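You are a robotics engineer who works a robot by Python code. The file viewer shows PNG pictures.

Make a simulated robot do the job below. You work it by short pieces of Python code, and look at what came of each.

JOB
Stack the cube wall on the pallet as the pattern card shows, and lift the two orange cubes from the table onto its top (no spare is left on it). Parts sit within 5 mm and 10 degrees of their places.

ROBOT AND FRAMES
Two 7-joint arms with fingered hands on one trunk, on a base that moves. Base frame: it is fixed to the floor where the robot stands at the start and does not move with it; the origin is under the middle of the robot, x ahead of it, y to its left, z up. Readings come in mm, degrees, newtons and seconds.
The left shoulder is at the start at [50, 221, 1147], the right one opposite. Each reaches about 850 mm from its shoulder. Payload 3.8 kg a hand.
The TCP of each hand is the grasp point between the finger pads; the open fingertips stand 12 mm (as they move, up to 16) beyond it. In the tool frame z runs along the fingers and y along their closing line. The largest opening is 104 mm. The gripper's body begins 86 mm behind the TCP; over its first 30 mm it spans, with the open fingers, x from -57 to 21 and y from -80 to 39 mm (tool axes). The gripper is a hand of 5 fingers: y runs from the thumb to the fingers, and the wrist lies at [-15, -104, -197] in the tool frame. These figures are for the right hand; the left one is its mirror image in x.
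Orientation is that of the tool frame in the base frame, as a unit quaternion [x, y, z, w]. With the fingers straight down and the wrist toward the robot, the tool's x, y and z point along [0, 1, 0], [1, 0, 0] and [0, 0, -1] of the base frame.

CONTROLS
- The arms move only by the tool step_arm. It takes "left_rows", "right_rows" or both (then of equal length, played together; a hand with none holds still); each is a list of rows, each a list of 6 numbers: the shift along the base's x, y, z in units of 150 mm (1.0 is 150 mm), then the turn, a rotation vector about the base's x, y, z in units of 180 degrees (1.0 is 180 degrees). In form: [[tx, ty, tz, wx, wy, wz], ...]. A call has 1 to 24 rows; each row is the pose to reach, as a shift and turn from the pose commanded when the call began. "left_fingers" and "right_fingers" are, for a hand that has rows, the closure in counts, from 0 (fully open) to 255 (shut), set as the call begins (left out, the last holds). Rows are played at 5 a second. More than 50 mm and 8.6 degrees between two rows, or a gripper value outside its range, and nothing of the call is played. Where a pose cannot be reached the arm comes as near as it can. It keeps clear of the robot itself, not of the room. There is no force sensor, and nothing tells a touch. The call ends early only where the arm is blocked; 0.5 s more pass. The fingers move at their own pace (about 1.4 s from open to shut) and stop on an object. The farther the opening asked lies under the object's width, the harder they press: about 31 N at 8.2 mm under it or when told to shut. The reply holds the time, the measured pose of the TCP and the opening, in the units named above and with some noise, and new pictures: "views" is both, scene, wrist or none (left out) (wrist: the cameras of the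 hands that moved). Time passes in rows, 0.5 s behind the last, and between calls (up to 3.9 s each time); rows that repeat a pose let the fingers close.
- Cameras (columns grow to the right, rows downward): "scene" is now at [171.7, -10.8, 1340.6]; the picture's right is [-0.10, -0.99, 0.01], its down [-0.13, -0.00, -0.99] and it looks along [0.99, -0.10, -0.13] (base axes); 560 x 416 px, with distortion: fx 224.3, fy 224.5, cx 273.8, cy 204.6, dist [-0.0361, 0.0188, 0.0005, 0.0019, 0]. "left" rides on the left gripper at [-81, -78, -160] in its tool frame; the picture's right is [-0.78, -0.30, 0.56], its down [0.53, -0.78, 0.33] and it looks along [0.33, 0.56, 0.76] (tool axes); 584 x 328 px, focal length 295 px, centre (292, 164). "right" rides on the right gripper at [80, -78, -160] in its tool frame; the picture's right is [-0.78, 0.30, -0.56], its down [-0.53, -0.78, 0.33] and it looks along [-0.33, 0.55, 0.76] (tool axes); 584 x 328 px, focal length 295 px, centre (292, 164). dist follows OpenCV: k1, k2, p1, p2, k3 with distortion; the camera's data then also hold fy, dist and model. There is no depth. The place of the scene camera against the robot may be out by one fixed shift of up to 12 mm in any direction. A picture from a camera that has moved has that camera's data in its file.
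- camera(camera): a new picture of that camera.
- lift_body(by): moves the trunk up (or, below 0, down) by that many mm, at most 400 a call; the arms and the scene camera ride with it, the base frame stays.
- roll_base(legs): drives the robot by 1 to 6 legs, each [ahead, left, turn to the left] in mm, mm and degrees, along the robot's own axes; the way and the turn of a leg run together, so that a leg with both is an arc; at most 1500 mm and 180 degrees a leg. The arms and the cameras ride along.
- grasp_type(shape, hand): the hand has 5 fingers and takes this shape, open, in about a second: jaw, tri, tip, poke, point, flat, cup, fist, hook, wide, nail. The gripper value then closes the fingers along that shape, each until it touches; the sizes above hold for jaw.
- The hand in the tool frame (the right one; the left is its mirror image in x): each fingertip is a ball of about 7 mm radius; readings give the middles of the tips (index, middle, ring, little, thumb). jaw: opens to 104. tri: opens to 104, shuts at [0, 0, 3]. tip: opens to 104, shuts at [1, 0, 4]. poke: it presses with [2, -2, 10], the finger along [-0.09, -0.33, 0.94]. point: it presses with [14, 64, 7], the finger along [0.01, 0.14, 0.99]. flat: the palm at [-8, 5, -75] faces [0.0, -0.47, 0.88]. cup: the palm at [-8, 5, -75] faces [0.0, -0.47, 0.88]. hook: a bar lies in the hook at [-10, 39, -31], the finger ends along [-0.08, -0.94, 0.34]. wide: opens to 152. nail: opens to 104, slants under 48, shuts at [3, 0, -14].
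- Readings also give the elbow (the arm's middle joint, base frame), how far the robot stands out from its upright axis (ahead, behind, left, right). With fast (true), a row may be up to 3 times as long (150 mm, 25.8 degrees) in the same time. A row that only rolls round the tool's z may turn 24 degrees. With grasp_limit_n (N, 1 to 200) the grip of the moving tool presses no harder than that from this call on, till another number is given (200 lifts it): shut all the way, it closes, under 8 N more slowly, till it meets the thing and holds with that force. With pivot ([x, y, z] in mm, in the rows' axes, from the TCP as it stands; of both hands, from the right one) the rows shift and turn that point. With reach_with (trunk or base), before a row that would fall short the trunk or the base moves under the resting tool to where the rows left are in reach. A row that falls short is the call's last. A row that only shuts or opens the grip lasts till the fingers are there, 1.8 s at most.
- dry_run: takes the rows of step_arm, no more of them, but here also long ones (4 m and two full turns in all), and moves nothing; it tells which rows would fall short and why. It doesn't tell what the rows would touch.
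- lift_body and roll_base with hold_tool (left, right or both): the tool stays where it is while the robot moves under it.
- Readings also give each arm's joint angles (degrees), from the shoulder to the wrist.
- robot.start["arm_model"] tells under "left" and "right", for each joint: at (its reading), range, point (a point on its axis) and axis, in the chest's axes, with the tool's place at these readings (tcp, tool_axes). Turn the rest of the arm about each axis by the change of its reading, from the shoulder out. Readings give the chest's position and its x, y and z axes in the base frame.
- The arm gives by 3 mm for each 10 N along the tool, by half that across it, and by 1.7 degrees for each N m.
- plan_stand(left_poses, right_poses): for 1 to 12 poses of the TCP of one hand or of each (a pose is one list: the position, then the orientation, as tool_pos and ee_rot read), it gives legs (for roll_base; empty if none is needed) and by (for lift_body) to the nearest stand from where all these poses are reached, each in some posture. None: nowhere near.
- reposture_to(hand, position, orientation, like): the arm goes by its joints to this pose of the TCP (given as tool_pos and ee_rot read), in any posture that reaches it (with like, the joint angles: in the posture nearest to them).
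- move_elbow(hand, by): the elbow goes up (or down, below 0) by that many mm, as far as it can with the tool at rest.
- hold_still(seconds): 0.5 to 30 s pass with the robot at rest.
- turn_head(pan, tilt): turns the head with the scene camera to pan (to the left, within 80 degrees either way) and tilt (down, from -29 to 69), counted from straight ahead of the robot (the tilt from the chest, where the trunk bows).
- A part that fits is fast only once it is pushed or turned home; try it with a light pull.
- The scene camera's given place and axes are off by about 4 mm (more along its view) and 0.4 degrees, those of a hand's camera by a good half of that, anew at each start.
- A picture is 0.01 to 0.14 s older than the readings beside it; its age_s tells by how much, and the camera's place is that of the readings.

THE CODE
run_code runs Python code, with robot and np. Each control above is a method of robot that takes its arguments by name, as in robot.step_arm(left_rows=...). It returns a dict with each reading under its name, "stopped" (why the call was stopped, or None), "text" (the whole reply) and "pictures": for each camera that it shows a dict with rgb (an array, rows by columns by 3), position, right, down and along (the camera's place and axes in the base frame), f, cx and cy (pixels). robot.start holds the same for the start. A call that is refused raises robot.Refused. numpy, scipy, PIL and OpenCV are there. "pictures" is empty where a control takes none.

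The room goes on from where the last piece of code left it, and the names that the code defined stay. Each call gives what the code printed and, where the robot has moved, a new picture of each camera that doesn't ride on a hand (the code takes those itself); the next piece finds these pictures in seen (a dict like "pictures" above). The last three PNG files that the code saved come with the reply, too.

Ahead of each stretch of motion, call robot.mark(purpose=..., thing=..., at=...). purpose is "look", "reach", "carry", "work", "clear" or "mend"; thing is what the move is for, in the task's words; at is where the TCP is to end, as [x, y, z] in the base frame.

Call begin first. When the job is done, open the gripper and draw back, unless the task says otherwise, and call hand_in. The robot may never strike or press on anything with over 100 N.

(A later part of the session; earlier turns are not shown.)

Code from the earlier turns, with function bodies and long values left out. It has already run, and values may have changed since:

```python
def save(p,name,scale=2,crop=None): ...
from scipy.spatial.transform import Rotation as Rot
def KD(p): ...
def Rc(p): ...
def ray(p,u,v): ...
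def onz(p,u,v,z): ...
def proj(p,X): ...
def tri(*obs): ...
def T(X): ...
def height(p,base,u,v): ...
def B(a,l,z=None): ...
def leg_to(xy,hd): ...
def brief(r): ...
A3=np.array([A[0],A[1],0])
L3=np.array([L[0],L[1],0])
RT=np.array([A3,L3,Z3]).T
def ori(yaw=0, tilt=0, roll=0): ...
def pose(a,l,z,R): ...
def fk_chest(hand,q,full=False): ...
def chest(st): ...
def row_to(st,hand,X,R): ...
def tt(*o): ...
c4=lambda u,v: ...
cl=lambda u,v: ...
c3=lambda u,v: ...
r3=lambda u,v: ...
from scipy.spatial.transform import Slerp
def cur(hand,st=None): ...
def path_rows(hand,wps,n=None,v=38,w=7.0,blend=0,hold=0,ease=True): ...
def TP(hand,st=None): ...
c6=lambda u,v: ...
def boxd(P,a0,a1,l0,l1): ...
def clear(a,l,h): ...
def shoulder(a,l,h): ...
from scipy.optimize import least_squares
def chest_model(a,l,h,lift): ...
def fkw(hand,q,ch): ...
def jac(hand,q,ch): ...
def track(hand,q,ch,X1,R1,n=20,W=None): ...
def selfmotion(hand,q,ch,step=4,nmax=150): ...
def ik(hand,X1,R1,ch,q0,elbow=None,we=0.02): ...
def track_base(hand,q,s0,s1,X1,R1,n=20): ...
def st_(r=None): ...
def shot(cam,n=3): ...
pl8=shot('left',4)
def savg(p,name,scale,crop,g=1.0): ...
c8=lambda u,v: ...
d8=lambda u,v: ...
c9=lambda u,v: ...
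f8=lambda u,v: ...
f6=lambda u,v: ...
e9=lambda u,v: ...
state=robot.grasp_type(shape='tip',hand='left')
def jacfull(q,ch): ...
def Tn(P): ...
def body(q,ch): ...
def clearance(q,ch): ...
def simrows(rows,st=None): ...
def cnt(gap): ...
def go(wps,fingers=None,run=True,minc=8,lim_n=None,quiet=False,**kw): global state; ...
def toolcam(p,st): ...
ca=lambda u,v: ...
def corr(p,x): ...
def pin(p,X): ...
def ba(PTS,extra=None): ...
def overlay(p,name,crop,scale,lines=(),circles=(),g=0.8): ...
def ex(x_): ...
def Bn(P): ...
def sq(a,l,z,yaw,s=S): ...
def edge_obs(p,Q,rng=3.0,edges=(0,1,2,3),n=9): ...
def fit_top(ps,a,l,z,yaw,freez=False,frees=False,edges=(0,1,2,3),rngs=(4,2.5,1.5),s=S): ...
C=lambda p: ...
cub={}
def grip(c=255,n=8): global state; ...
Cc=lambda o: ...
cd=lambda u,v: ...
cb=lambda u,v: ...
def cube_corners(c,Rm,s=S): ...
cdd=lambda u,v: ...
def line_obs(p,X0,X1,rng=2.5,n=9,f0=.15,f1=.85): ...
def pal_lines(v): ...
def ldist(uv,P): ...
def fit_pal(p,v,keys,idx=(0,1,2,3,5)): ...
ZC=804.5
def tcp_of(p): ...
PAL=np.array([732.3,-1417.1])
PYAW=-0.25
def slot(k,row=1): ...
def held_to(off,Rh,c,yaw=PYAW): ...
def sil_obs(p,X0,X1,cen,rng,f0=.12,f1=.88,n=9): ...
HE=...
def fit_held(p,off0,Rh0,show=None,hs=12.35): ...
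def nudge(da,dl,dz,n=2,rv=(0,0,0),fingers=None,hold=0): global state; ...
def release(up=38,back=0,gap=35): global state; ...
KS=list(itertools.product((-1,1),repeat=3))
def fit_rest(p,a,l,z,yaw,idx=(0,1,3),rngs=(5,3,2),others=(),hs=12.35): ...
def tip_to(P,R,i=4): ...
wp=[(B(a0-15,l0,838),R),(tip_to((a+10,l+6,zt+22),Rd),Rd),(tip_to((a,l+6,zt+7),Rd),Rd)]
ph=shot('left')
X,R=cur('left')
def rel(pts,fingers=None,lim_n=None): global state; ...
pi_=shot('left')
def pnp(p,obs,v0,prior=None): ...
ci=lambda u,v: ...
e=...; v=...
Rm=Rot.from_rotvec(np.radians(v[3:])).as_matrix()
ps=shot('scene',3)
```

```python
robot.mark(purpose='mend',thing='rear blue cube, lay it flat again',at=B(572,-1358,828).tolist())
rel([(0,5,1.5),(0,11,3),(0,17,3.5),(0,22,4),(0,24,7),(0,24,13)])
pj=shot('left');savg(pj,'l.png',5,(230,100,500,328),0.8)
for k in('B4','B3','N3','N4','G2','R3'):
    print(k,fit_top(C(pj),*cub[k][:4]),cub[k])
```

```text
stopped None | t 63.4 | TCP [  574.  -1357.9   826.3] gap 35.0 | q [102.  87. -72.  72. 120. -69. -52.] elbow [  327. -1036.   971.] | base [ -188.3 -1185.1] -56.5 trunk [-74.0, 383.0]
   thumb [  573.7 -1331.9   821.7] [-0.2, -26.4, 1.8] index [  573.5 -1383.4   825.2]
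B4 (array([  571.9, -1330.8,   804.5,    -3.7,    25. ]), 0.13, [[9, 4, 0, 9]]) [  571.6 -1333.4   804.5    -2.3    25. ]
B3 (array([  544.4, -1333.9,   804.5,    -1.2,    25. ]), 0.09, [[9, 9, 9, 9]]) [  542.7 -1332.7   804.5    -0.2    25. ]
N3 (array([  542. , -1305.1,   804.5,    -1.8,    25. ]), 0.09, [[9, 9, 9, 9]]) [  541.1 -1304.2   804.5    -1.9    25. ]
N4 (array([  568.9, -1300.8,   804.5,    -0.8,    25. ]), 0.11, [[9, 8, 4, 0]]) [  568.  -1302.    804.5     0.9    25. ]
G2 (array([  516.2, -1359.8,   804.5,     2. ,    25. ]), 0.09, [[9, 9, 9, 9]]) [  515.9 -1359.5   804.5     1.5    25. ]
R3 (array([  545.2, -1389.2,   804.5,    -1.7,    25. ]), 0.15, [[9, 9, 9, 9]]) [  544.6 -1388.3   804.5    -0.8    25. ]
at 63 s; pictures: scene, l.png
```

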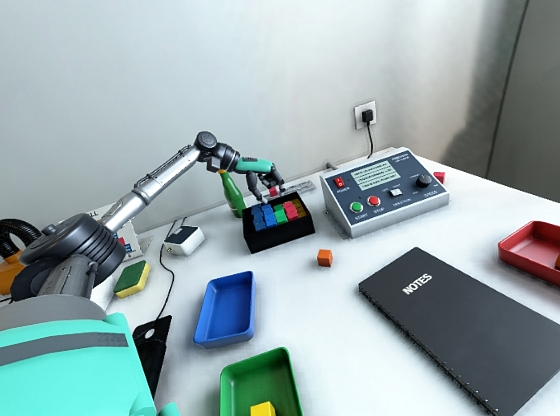

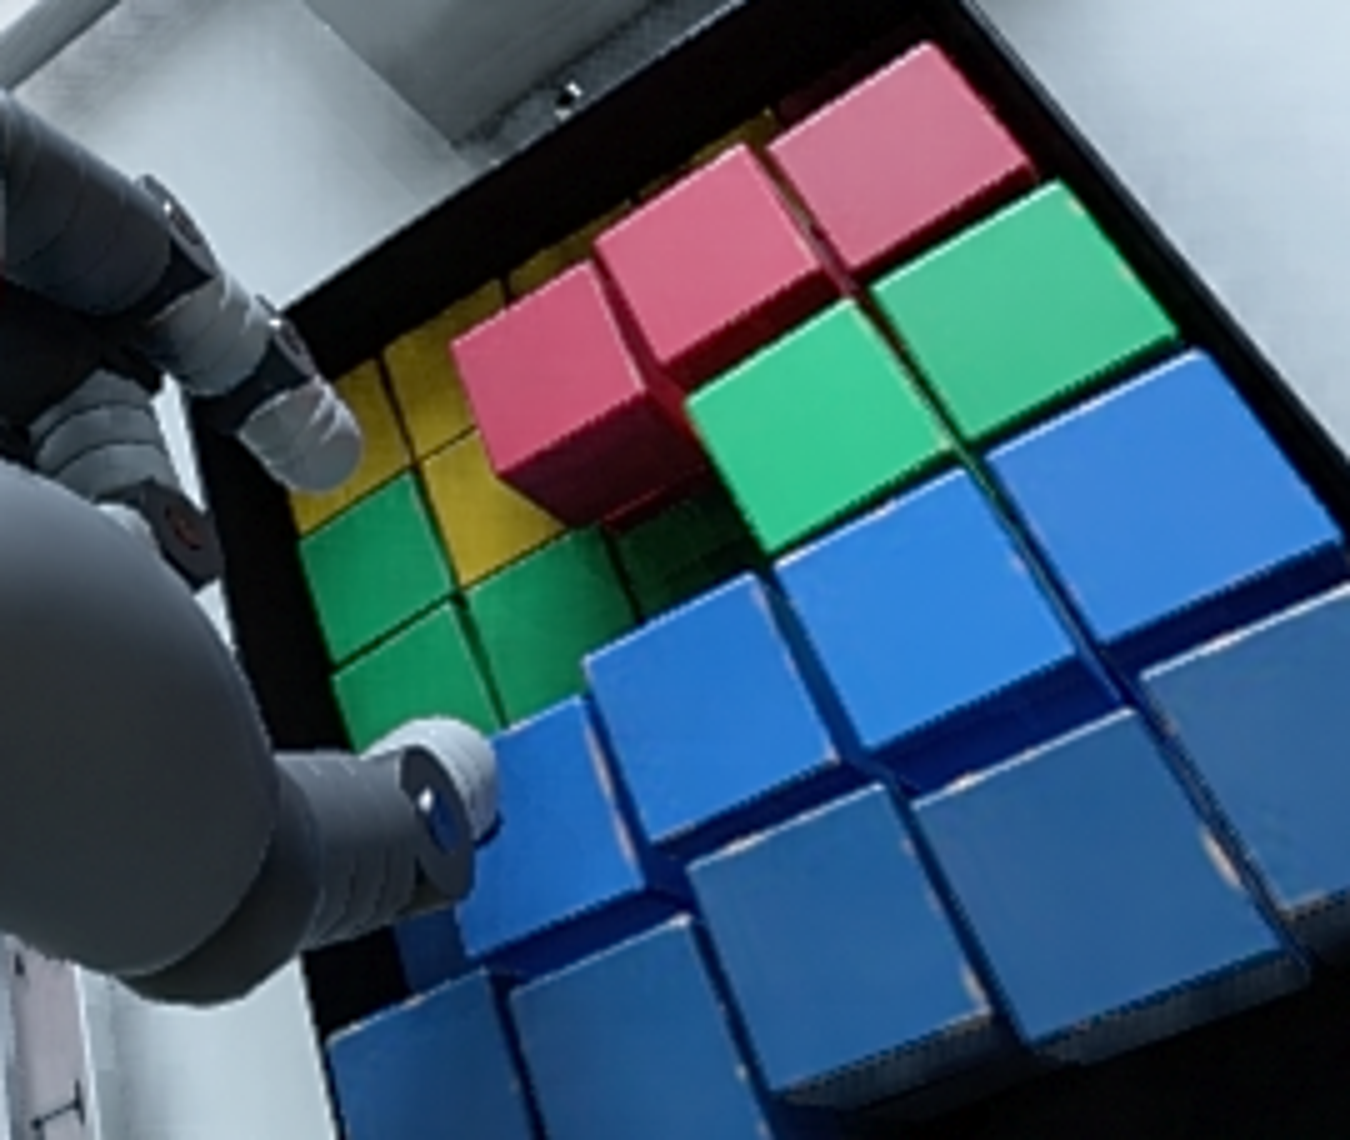

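```python
cub['B4']=np.array([571.2,-1330.2,ZC,-3.7,25]);cub['N4']=np.array([568.2,-1301.2,ZC,0,25])
Rp=ori(-91,1.5,0)
robot.mark(purpose='reach',thing='dark blue and blue cube in the box, as a pair',at=B(542.3,-1318.7,799).tolist())
go([(B(542.3,-1318.7,827),Rp),(B(542.3,-1318.7,799),Rp)],fingers=cnt(62),v=15,blend=8)
pk=shot('left');savg(pk,'l.png',5,(230,100,500,328),0.7)
```

```text
rows 7 clear [(13, 'box', 'hand'), (27, 'head', 'wrist'), (50, 'conv', 'elbow')] q [100.  95. -75.  83. 120. -67. -51.] lim 44
stopped None | t 65.1 | TCP [  541.6 -1319.9   799.9] gap 61.6 | q [ 98.  95. -74.  84. 120. -67. -51.] elbow [  306. -1001.   975.] | base [ -188.3 -1185.2] -56.5 trunk [-74.0, 383.0]
   err [-0.7 -1.2  0.9] rot err [ 0.  -0.2 -0.1] tips [0.5, 38.0, 3.2] [-0.1, -38.8, 3.7]
at 65 s; pictures: scene, l.png
```

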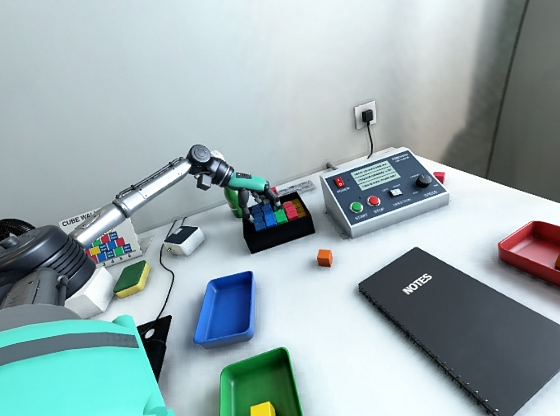

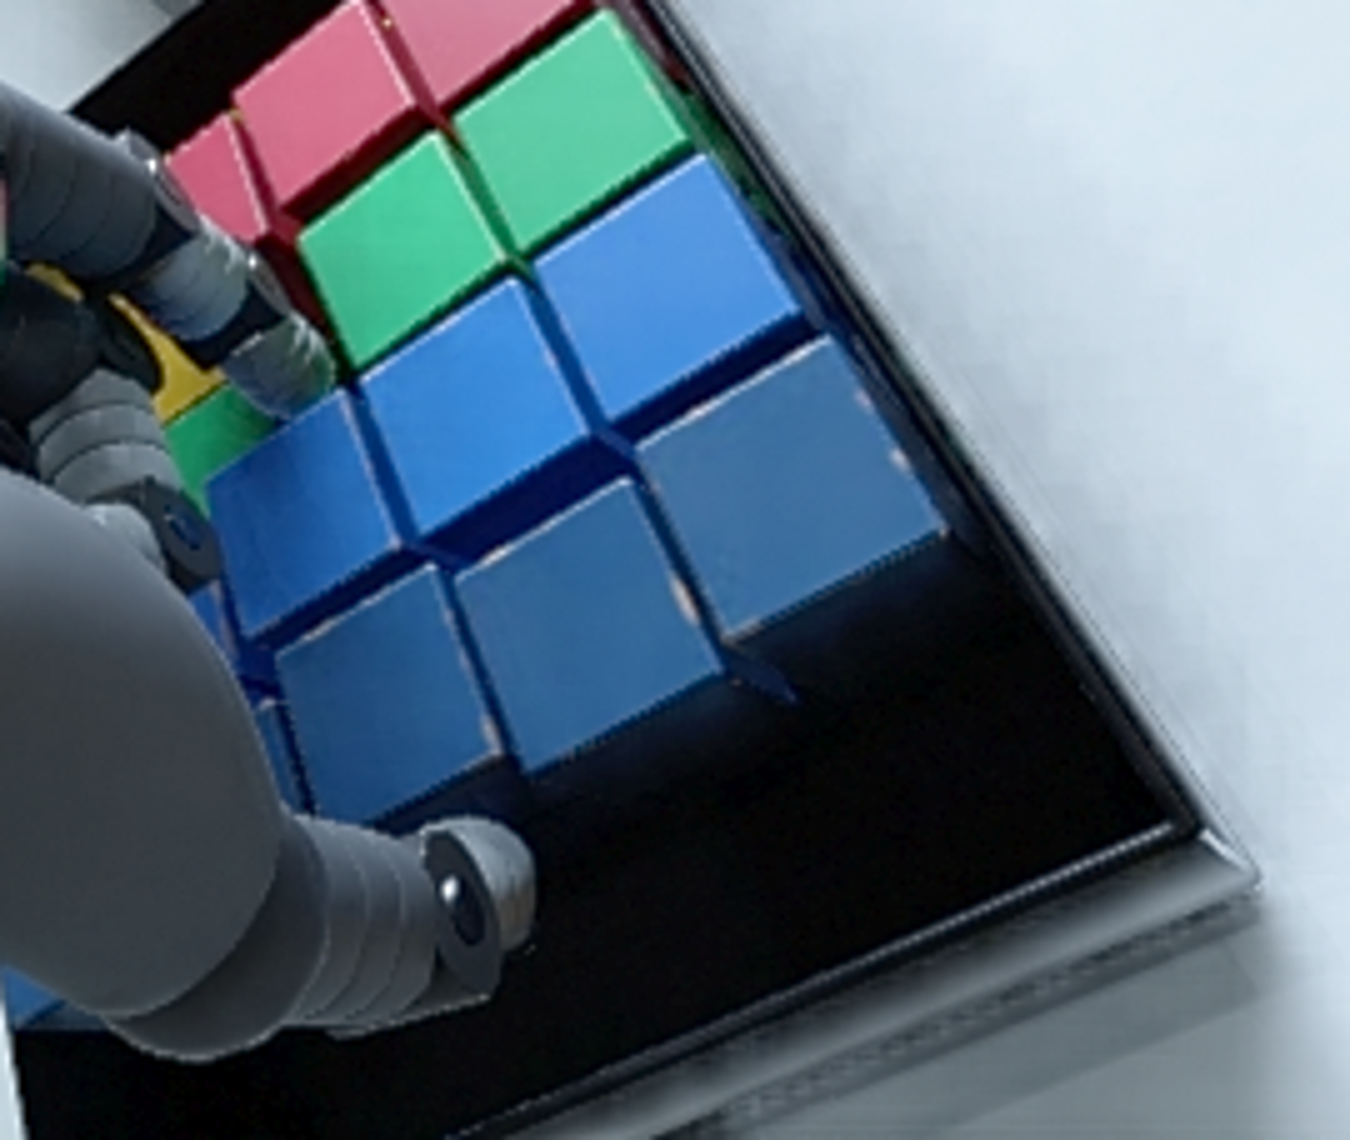

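```python
robot.mark(purpose='carry',thing='pair of cubes onto the front rows, where each can be pinched',at=B(503,-1374,825).tolist())
rel([(0,0,0),(0,0,0)],fingers=255,lim_n=9)
pk2=shot('left',1);savg(pk2,'b.png',4,(230,100,500,328),0.7)
if 43<state['left_finger_gap']<51:
    rel([(0,0,5),(0,0,15),(0,0,26),(0,0,32)])
pk3=shot('left');savg(pk3,'l.png',5,(230,100,500,328),0.7)
```

```text
stopped None | t 70.6 | TCP [  541.7 -1320.    799.8] gap 46.8 | q [ 98.  95. -74.  84. 120. -67. -51.] elbow [  306. -1001.   975.] | base [ -188.3 -1185.2] -56.5 trunk [-74.0, 383.0]
   thumb [  542.5 -1288.6   795.9] [0.2, -31.5, 3.1] index [  541.5 -1351.    796.6]
stopped None | t 72.5 | TCP [  542.4 -1318.5   831.6] gap 46.7 | q [100.  95. -70.  83. 118. -72. -49.] elbow [  306. -1003.   974.] | base [ -188.3 -1185.2] -56.5 trunk [-74.0, 383.0]
   thumb [  543.2 -1287.1   827.6] [0.2, -31.5, 3.1] index [  542.1 -1349.5   828.5]
at 74 s; pictures: scene, b.png, l.png
```

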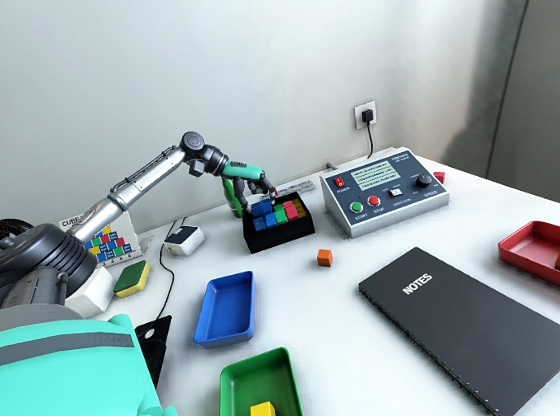

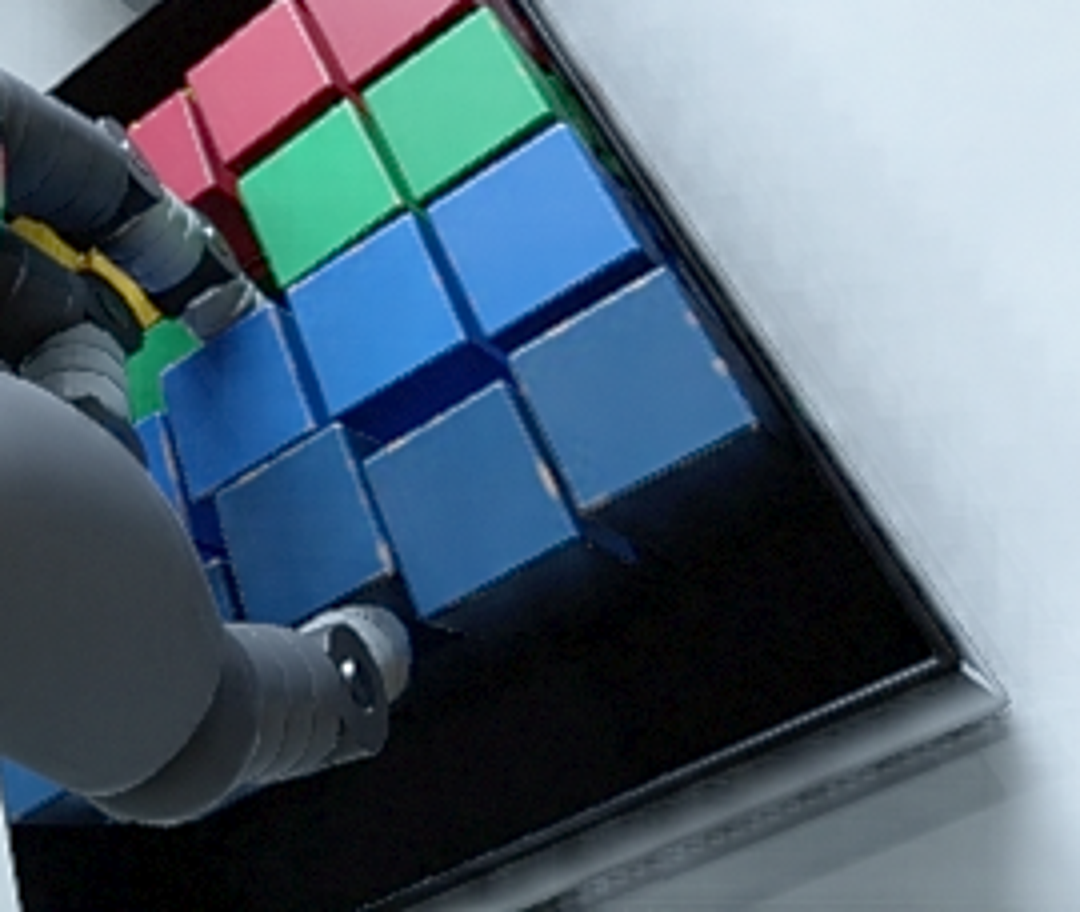

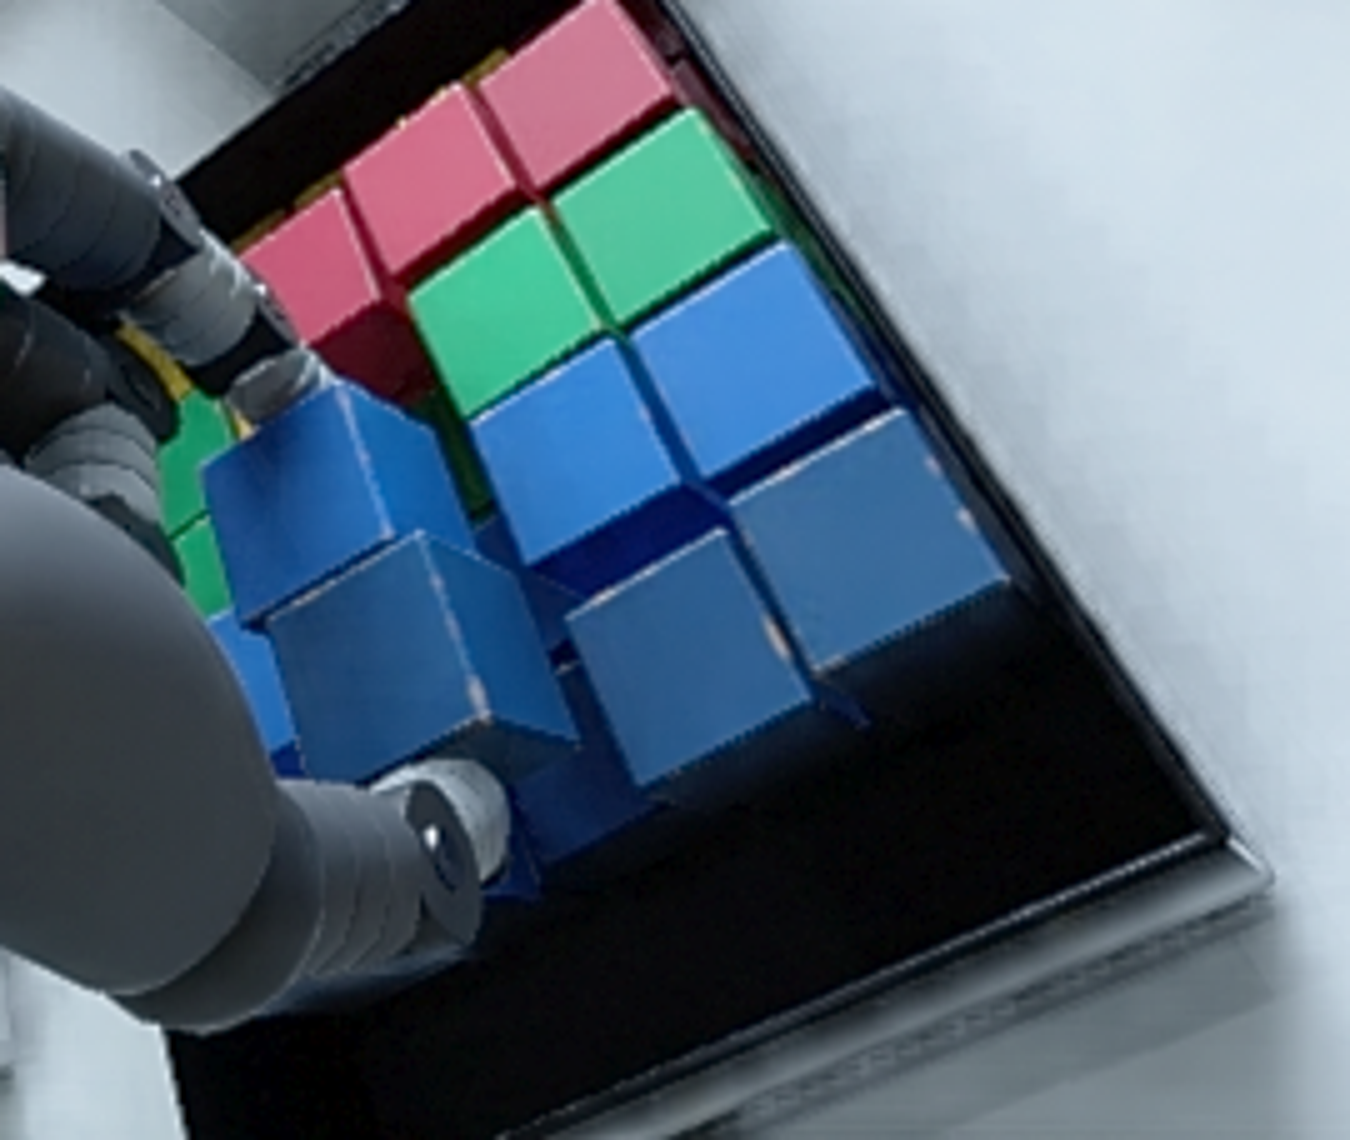

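```python
print(T(tcp_of(pk3)[0]))
print(fit_top(C(pk3),544,-1331,837,0,freez=True),fit_top(C(pk3),542.5,-1306,837,0,freez=True))
X,R=cur('left')
go([(B(530,-1350,835),R),(B(516,-1375,832),R),(B(516,-1375,824.6),R)],v=16,blend=8)
pm=shot('left');savg(pm,'l.png',5,(230,100,500,328),0.7)
```

```text
[  542.2 -1318.6   830.4]
(array([  543.1, -1332.8,   836.4,    -3. ,    25. ]), 0.09, [[0, 4, 9, 7]]) (array([  540.9, -1307.6,   834.8,    -3.2,    25. ]), 0.1, [[3, 5, 0, 8]])
rows 6 clear [(37, 'box', 'hand'), (53, 'conv', 'elbow'), (59, 'head', 'wrist')] q [ 99.  91. -70.  88. 114. -68. -40.] lim 43
stopped None | t 77.3 | TCP [  516.4 -1374.7   825.2] gap 46.7 | q [ 98.  91. -68.  88. 114. -68. -40.] elbow [  314. -1025.   976.] | base [ -188.3 -1185.2] -56.5 trunk [-74.0, 383.0]
   err [0.4 0.3 0.6] rot err [ 0.1  0.1 -0. ] tips [0.4, 30.9, 4.0] [0.2, -31.5, 3.1]
at 78 s; pictures: scene, l.png
```

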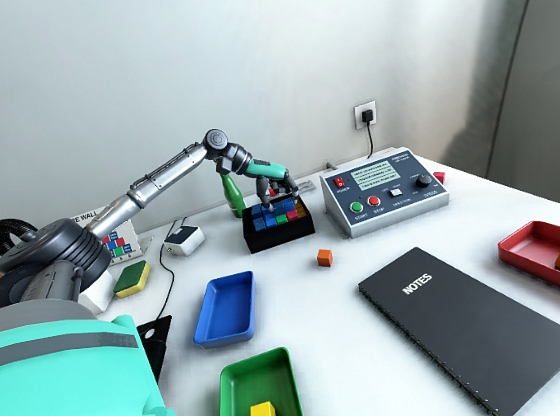

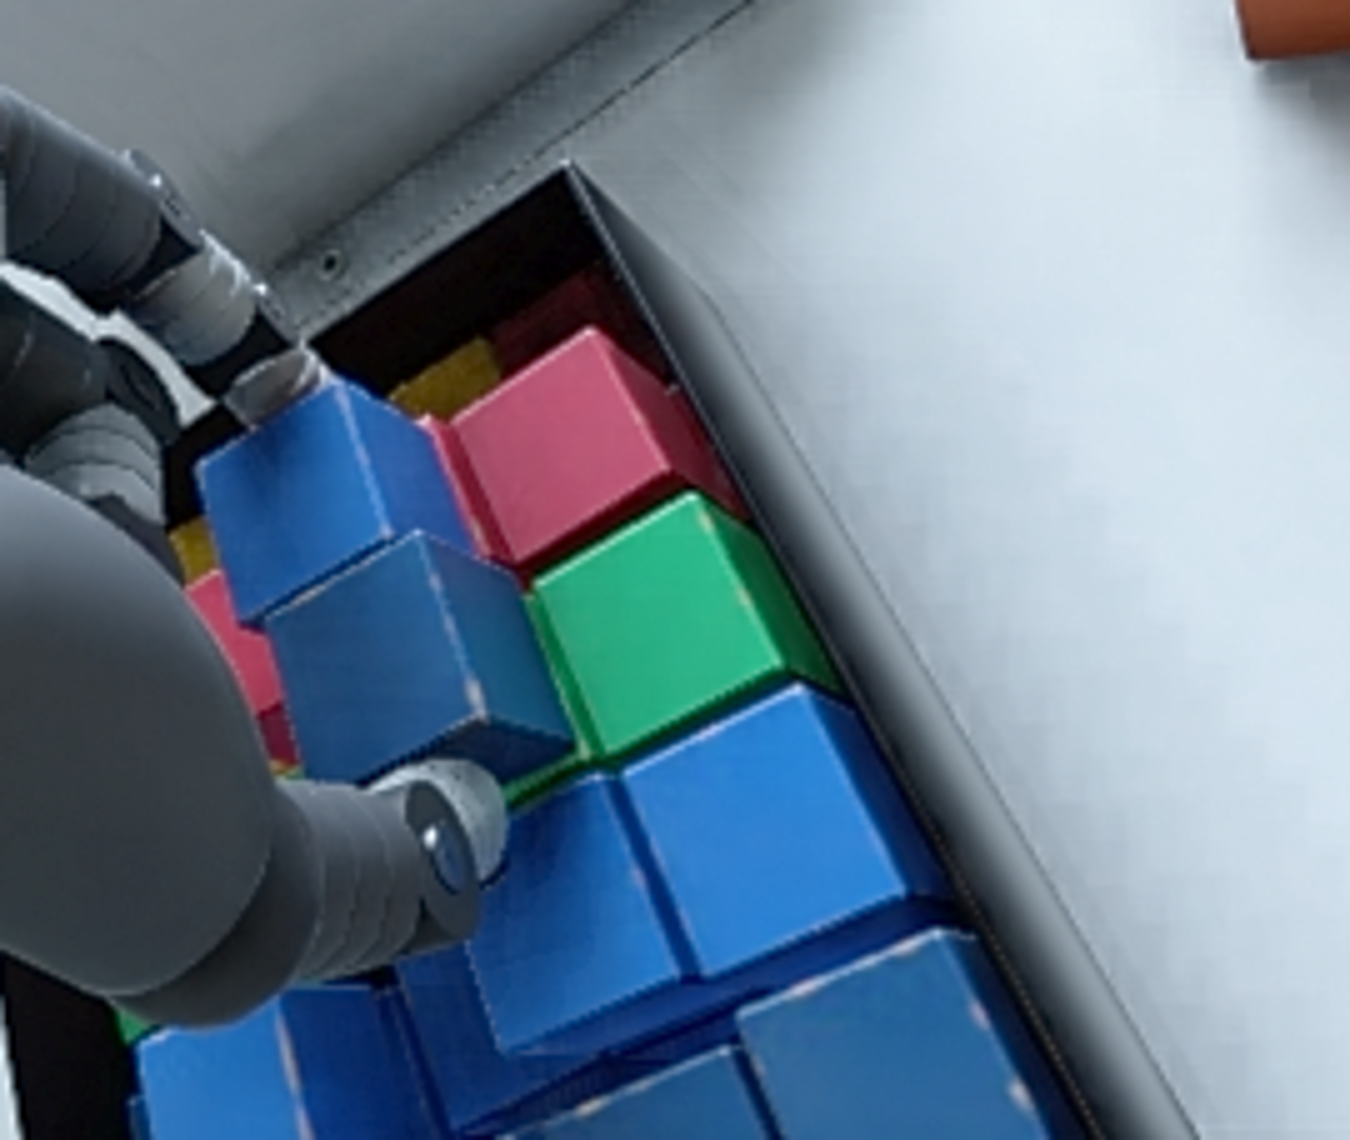

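```python
def go2(wps,pre=0,fingers=None,lim_n=None,minc=8,**kw):
    """like go, with pre rows at rest first so that the fingers can move"""
    global state
    rows=[[0.]*6]*pre+path_rows('left',wps,**kw)
    w,q,lim=simrows(rows)
    print('rows',len(rows),'clear',w,'lim',lim)
    d=robot.dry_run(left_rows=rows[:24])['text']
    if not d.startswith('every row'): print(d);raise RuntimeError('reach')
    if w[0][0]<minc: raise RuntimeError('clearance')
    a=dict(left_rows=rows)
    if fingers is not None: a['left_fingers']=fingers
    if lim_n is not None: a['grasp_limit_n']=lim_n
    state=robot.step_arm(**a)
    X,R=cur('left');e=T(X)-T(wps[-1][0]);er=np.degrees((R*wps[-1][1].inv()).as_rotvec())@RT
    st_();print('   err',e,'rot err',er,'tips',state['left_fingertips'][0],state['left_fingertips'][4])
    if state['stopped']: raise RuntimeError(state['stopped'])
X,R=cur('left');a,l,z=T(X)
robot.mark(purpose='reach',thing='blue cube',at=B(517.5,-1388,825).tolist())
go2([(B(a,l,z+10),R),(B(a,l,z+25),R),(B(517.5,-1388,853),ori(-2,5,0))],pre=1,fingers=cnt(60),v=16,w=7.5,blend=5)
pn=shot('left');savg(pn,'l.png',5,(230,100,500,328),0.7)
print(fit_top(C(pn),517.5,-1388,ZC+25,-2),fit_top(C(pn),516,-1363,ZC+25,-2))
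```

```text
rows 16 clear [(37, 'box', 'hand'), (46, 'conv', 'elbow'), (74, 'head', 'wrist')] lim 21
stopped None | t 83.5 | TCP [  516.3 -1389.1   852.2] gap 60.5 | q [ 98.  83. -64. 111.  51. -94.  76.] elbow [  334. -1054.   968.] | base [ -188.3 -1185.2] -56.5 trunk [-74.0, 383.0]
   err [-1.2 -1.1 -0.8] rot err [-0.2 -0.1  0. ] tips [0.1, 36.6, 4.7] [-0.2, -38.1, 2.9]
(array([  517.6, -1388.1,   829.5,    -2.5,    25. ]), 0.1, [[9, 0, 9, 9]]) (array([  515.2, -1363.5,   829.5,    -4.2,    25. ]), 0.15, [[6, 1, 9, 0]])
at 83 s; pictures: scene, l.png
```

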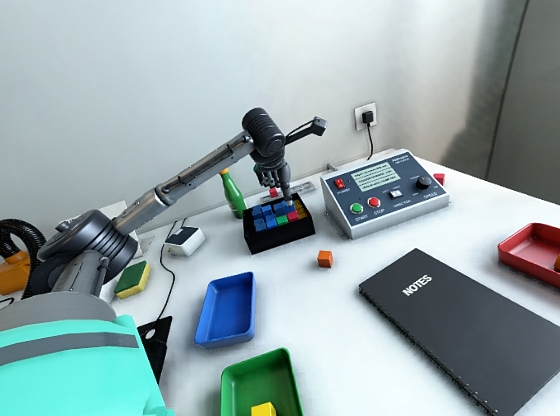

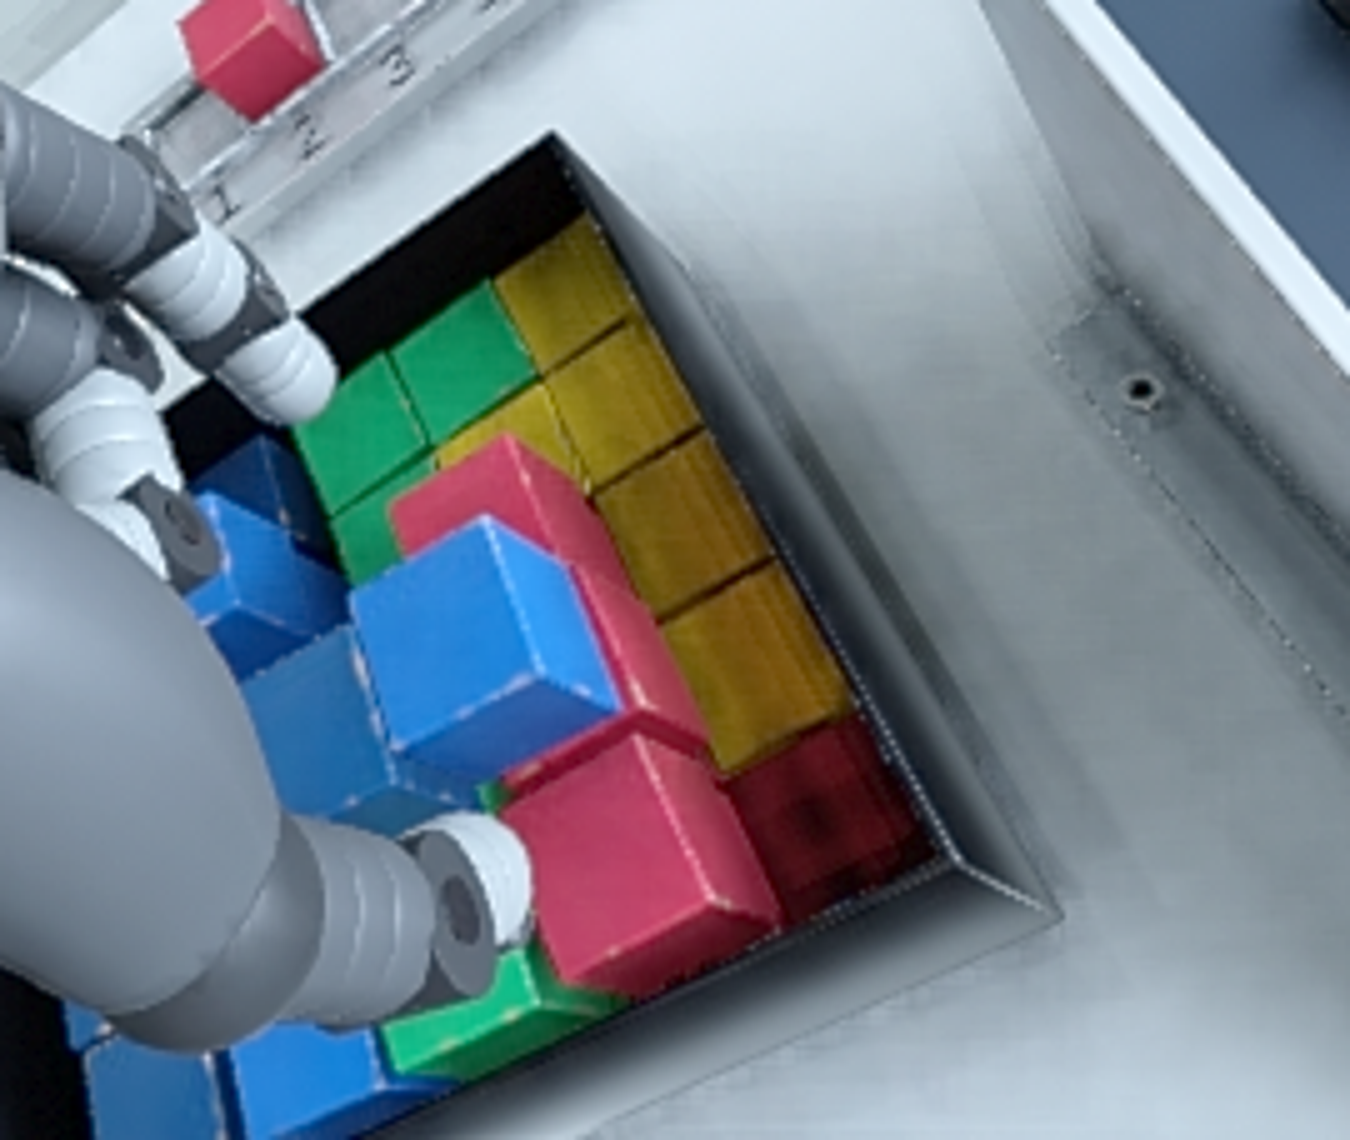

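```python
RTr=Rot.from_matrix(RT)
def descend(a,l,top,R,depth=4.2,gap=None,above=14):
    X,_=cur('left');z=T(X)[2]
    wp=[(B(a,l,top+above),R)] if z>top+above+4 else []
    go2(wp+[(B(a,l,top-depth),R)],fingers=None if gap is None else cnt(gap),v=12,blend=6)
def grasp_rel(a,l,top,yaw):
    """cube pose in the tool frame, from the present pose"""
    X,R=cur('left');off=R.inv().apply(B(a,l,top-12.5)-X)
    ax=R.apply([0,1,0]);hy=np.degrees(np.arctan2(ax@L3,ax@A3))
    Rh=R.inv()*RTr*Rot.from_euler('z',hy,degrees=True)
    off[1]=0
    return off,Rh
def carry(off,Rh,k,row,lift=10,hover=6,via=None,top_clear=None):
    X,R=cur('left');a,l,z=T(X);Xt,Rt=held_to(off,Rh,slot(k,row));at,lt,zt=T(Xt)
    zc=max(z+lift,838);zo=zt+25+9
    wp=[(B(a,l,zc),R)]+(via or [])
    mid=Slerp([0,1],Rot.concatenate([wp[-1][1],Rt]))(.75)
    wp+=[(B(660,lt+(l-lt)*.2,max(zc,zo+4)),mid),(B(at,lt,zo+4),Rt),(B(at,lt,zt+hover),Rt)]
    return wp
a,l,yw=517.6,-1388.1,-2.5
descend(a,l,ZC+25.2,ori(yw,5,0),gap=35)
off,Rh=grasp_rel(a,l,ZC+25.2,yw);print(off)
robot.mark(purpose='carry',thing='blue cube to pocket 3',at=B(*slot(3)).tolist())
ZF=751.2
go2(carry(off,Rh,3,1,lift=14,hover=8),pre=2,fingers=255,lim_n=9,v=30,blend=14)
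def look_place(off,Rh,keys=None,crop=(250,130,470,310)):
    p=shot('left');o_,Rh_,ln=fit_held(p,off,Rh)
    if keys:
        v,e,_=fit_pal(C(p),[PAL[0],PAL[1],753,PYAW,30,33.2],keys,idx=(0,1));print('pallet',v[:2],e);ln=ln+[(pin(C(p),l_),(255,0,0)) for k_,l_ in pal_lines(v).items() if k_ in keys]
    overlay(C(p),'l.png',crop,6,ln,g=.8);return p,o_,Rh_
kk=lambda i0,i1=6:[('c',i) for i in range(i0,i1+1)]+[(s_,i) for s_ in'fb' for i in range(i0,i1)]
p,o_,Rh_=look_place(off,Rh,kk(3))
```

```text
rows 4 clear [(41, 'box', 'hand'), (46, 'conv', 'elbow'), (87, 'panelA', 'hand')] lim 22
stopped None | t 84.7 | TCP [  519.2 -1387.8   825.4] gap 34.5 | q [ 95.  84. -66. 111.  50. -90.  77.] elbow [  333. -1048.   964.] | base [ -188.3 -1185.2] -56.5 trunk [-74.0, 383.0]
   err [ 1.6  0.3 -0.1] rot err [ 0.4  0.3 -0. ] tips [0.1, 22.6, 4.1] [-0.8, -25.0, 2.6]
[-0.5  0.   8. ]
rows 12 clear [(37, 'conv', 'elbow'), (40, 'box', 'hand'), (42, 'wall', 'hand')] lim 23
stopped None | t 88.1 | TCP [  730.8 -1401.5   780.4] gap 23.0 | q [100.  57. -66.  45.  45. -65.  48.] elbow [  352. -1187.   945.] | base [ -188.3 -1185.2] -56.5 trunk [-74.0, 383.0]
   err [-0.9  0.2  0.7] rot err [-0.2 -0.3 -0. ] tips [-1.1, 18.1, 4.1] [-0.1, -17.7, 3.1]
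held off [-1.2 -0.5  6.5] centre [  732.1 -1400.9   772.8] rot [-1.3 -0.3 -1.6] res 0.07 [9, 9, 9, 9, 9]
pallet [  732.7 -1415.3] 0.09
at 88 s; pictures: scene, l.png
```

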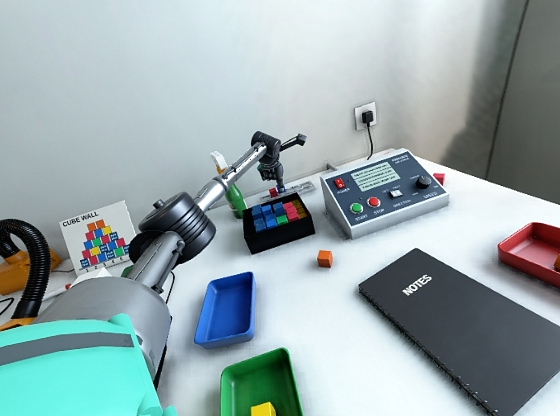

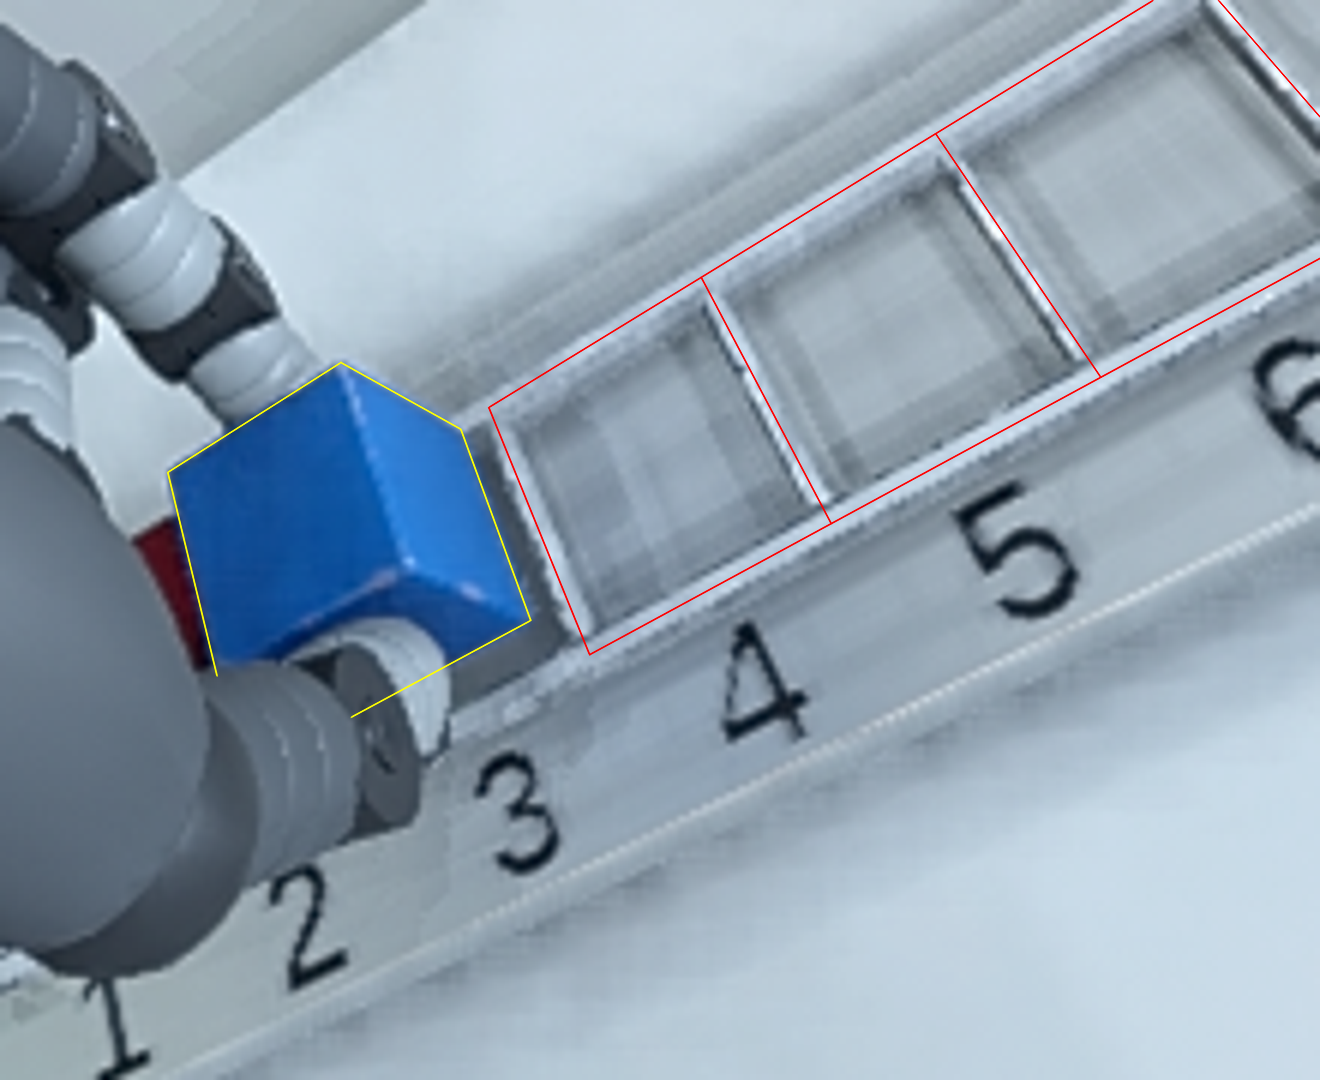

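```python
import inspect
def fit_held(p,off0,Rh0,hs=12.45,edges=None):
    Xp,Rp_=tcp_of(p);pc=C(p);v=np.zeros(6);HE_=HE if edges is None else [HE[i] for i in edges]
    def cor(v,k): return Xp+Rp_.apply(off0+v[:3]+(Rh0*Rot.from_rotvec(np.radians(v[3:]))).apply(np.array(k)*hs))
    for rng in(6,3,2):
        cen=pin(pc,cor(v,(0,0,0)))[0]
        ob=[sil_obs(pc,cor(v,a_),cor(v,b_),cen,rng,f0,f1) for a_,b_,f0,f1 in HE_]
        def f(w):
            r=[ldist(pin(pc,[cor(w,e[0]),cor(w,e[1])]),o) for e,o in zip(HE_,ob) if o]
            ax=Rh0.apply([1,0,0]);dy=(off0+w[:3]-[0,0,4])@ax
            return np.concatenate(r+[[dy*5],w[:3]*.02,w[3:]*.08])
        r=least_squares(f,v,loss='soft_l1',f_scale=.3);v=r.x
    off=off0+v[:3];Rh=Rh0*Rot.from_rotvec(np.radians(v[3:]))
    Rw=np.degrees((RTr.inv()*Rp_*Rh).as_rotvec());c=T(Xp+Rp_.apply(off))
    print('held off',off,'centre',c,'rot',Rw,'res',round(float(np.median(np.abs(r.fun))),2),[len(o) for o in ob])
    global HC;HC=(c,Rw)
    return off,Rh,[(pin(pc,[cor(v,e[0]),cor(v,e[1])]),(255,255,0)) for e in HE_]
def look_place(off,Rh,keys=None,crop=(250,130,470,310),edges=None):
    global PD
    p=shot('left',2);o_,Rh_,ln=fit_held(p,off,Rh,edges=edges);PD=np.zeros(2)
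    if keys:
        v,e,_=fit_pal(C(p),[PAL[0],PAL[1],753,PYAW,30,33.2],keys,idx=(0,1));PD=v[:2]-PAL;print('pallet shift',PD,e);ln=ln+[(pin(C(p),l_),(255,0,0)) for k_,l_ in pal_lines(v).items() if k_ in keys]
    overlay(C(p),'l.png',crop,5,ln,g=.8);return p,o_,Rh_
def lower(k,row,extra=0.8,rotk=.8):
    c,rw=HC;t=slot(k,row)+[PD[0],PD[1],0];d=t-c;rv=np.clip(np.array([0,0,PYAW])-rw,-5,5)*rotk
    print('correction',d,rv)
    global state
    rows=[]
    for fxy,fz in((1,.45),(1,.85),(1,1)):
        rows.append((RT@np.array([d[0]*fxy,d[1]*fxy,(d[2]-extra)*fz])/150).tolist()+(RT@rv/180).tolist())
    state=robot.step_arm(left_rows=rows,pivot=(B(*c)-cur('left')[0]).tolist());st_()
p,o_,Rh_=look_place(off,Rh,kk(3))
lower(3,1)
p,o_,Rh_=look_place(o_,Rh_,kk(3))
```

```text
held off [-0.9 -0.3  7.1] centre [  732.4 -1400.6   772.2] rot [-0.8 -1.1 -1.5] res 0.07 [9, 9, 9, 9, 9]
pallet shift [0.4 1.8] 0.09
correction [ 0.4  0.3 -8.5] [0.6 0.9 1. ]
stopped None | t 89.1 | TCP [  731.5 -1402.3   770.6] gap 23.0 | q [100.  55. -66.  42.  45. -66.  48.] elbow [  349. -1195.   942.] | base [ -188.3 -1185.2] -56.5 trunk [-74.0, 383.0]
held off [-0.8 -0.2  6.8] centre [  732.5 -1402.9   765. ] rot [ 1.9 -2.  -0.4] res 0.09 [9, 9, 9, 9, 9]
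pallet shift [ 0.4 -0. ] 0.14
at 89 s; pictures: scene, l.png
```

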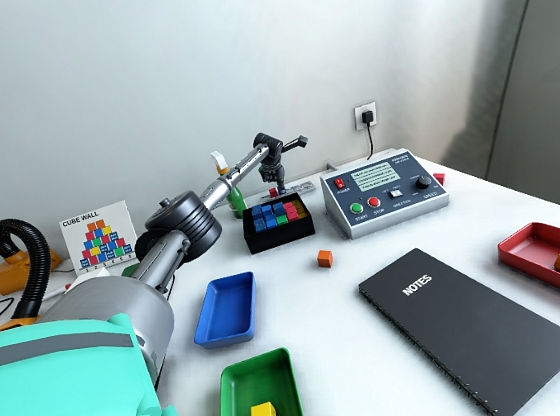

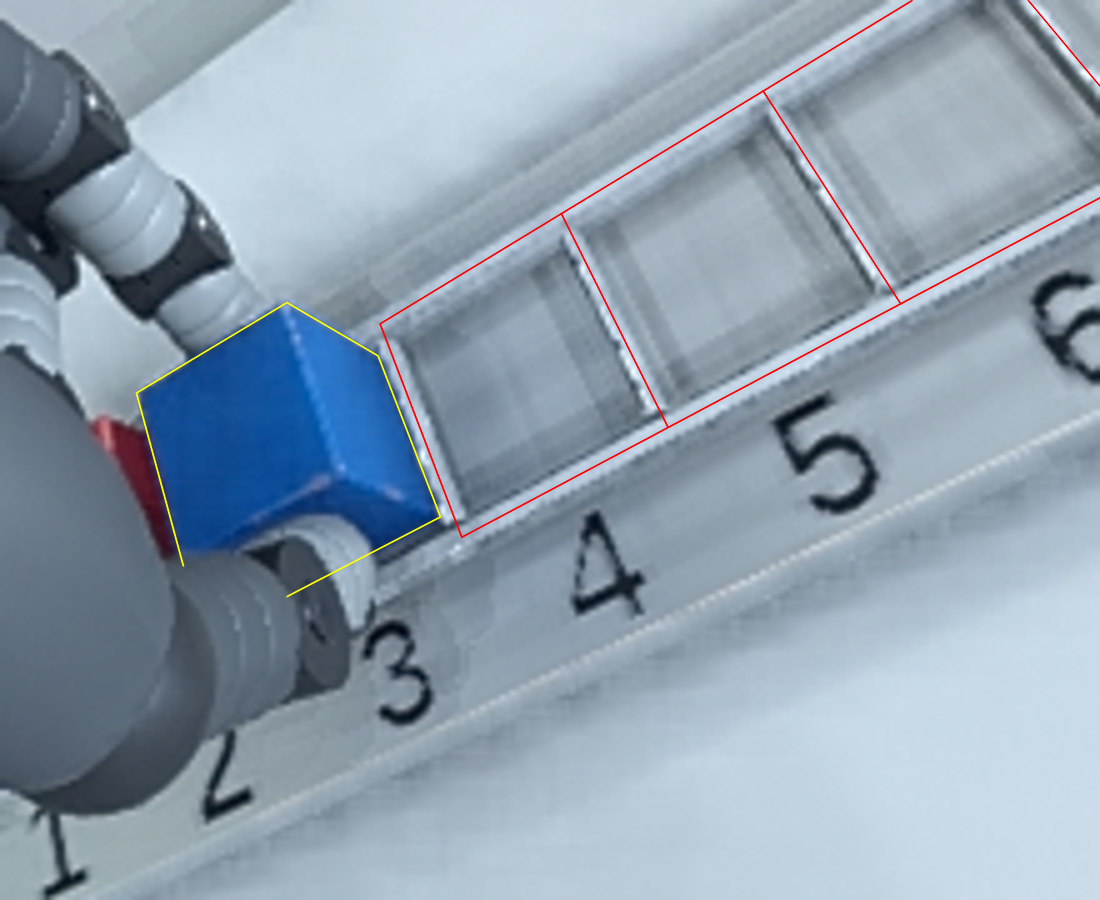

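```python
def leave_to(a,l,z,R,gap=35,up=None,mid=None,**kw):
    X,R0_=cur('left');a0,l0,z0=T(X);zu=max(z0+30,832) if up is None else up
    wp=[(B(a0,l0,z0+18),R0_),(B(a0-6,l0,zu),R0_)]+(mid or [])+[(B(a+25,l,max(z+3,zu)),R),(B(a,l,z),R)]
    go2(wp,pre=1,fingers=cnt(gap),v=30,blend=12,**kw)
robot.mark(purpose='reach',thing='dark blue cube',at=B(515.5,-1363.4,825).tolist())
leave_to(515.5,-1363.4,851,ori(-3,5,-5))
p=shot('left',2)
def show(p,items=(),crop=(200,40,520,328),sc=4,g=.75,name='l.png'):
    overlay(C(p),name,crop,sc,[(pin(C(p),sq(*v)),(255,255,0)) for v in items],g=g)
v,e,n=fit_top(C(p),515.5,-1363.4,ZC+25.2,-3);print(v,e,n);show(p,[v])
print(fit_rest(C(p),*slot(3),0)[:3],fit_rest(C(p),*slot(2),0,others=[np.r_[slot(3),0]])[:3])
```

```text
rows 12 clear [(38, 'conv', 'elbow'), (42, 'wall', 'hand'), (48, 'table', 'hand')] lim 28
stopped None | t 93.0 | TCP [  514.9 -1359.7   851.2] gap 35.6 | q [ 98.  93. -65. 116.  56. -85.  77.] elbow [  311. -1007.   977.] | base [ -188.3 -1185.2] -56.5 trunk [-74.0, 383.0]
   err [-0.6  3.7  0.2] rot err [-0.  -0.3 -0.3] tips [0.0, 24.9, 4.6] [-0.2, -25.3, 3.3]
[  515.9 -1361.7   829.7    -3.2    25. ] 0.14 [[5, 0, 9, 7]]
(array([  730.2, -1400.2,   763.7,    -7.4]), 0.28, [9, 9, 9, 9, 9, 8]) (array([  731.1, -1370.3,   763.7,    -1.7]), 0.21, [9, 9, 9, 9, 9, 9])
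at 93 s; pictures: scene, l.png
```

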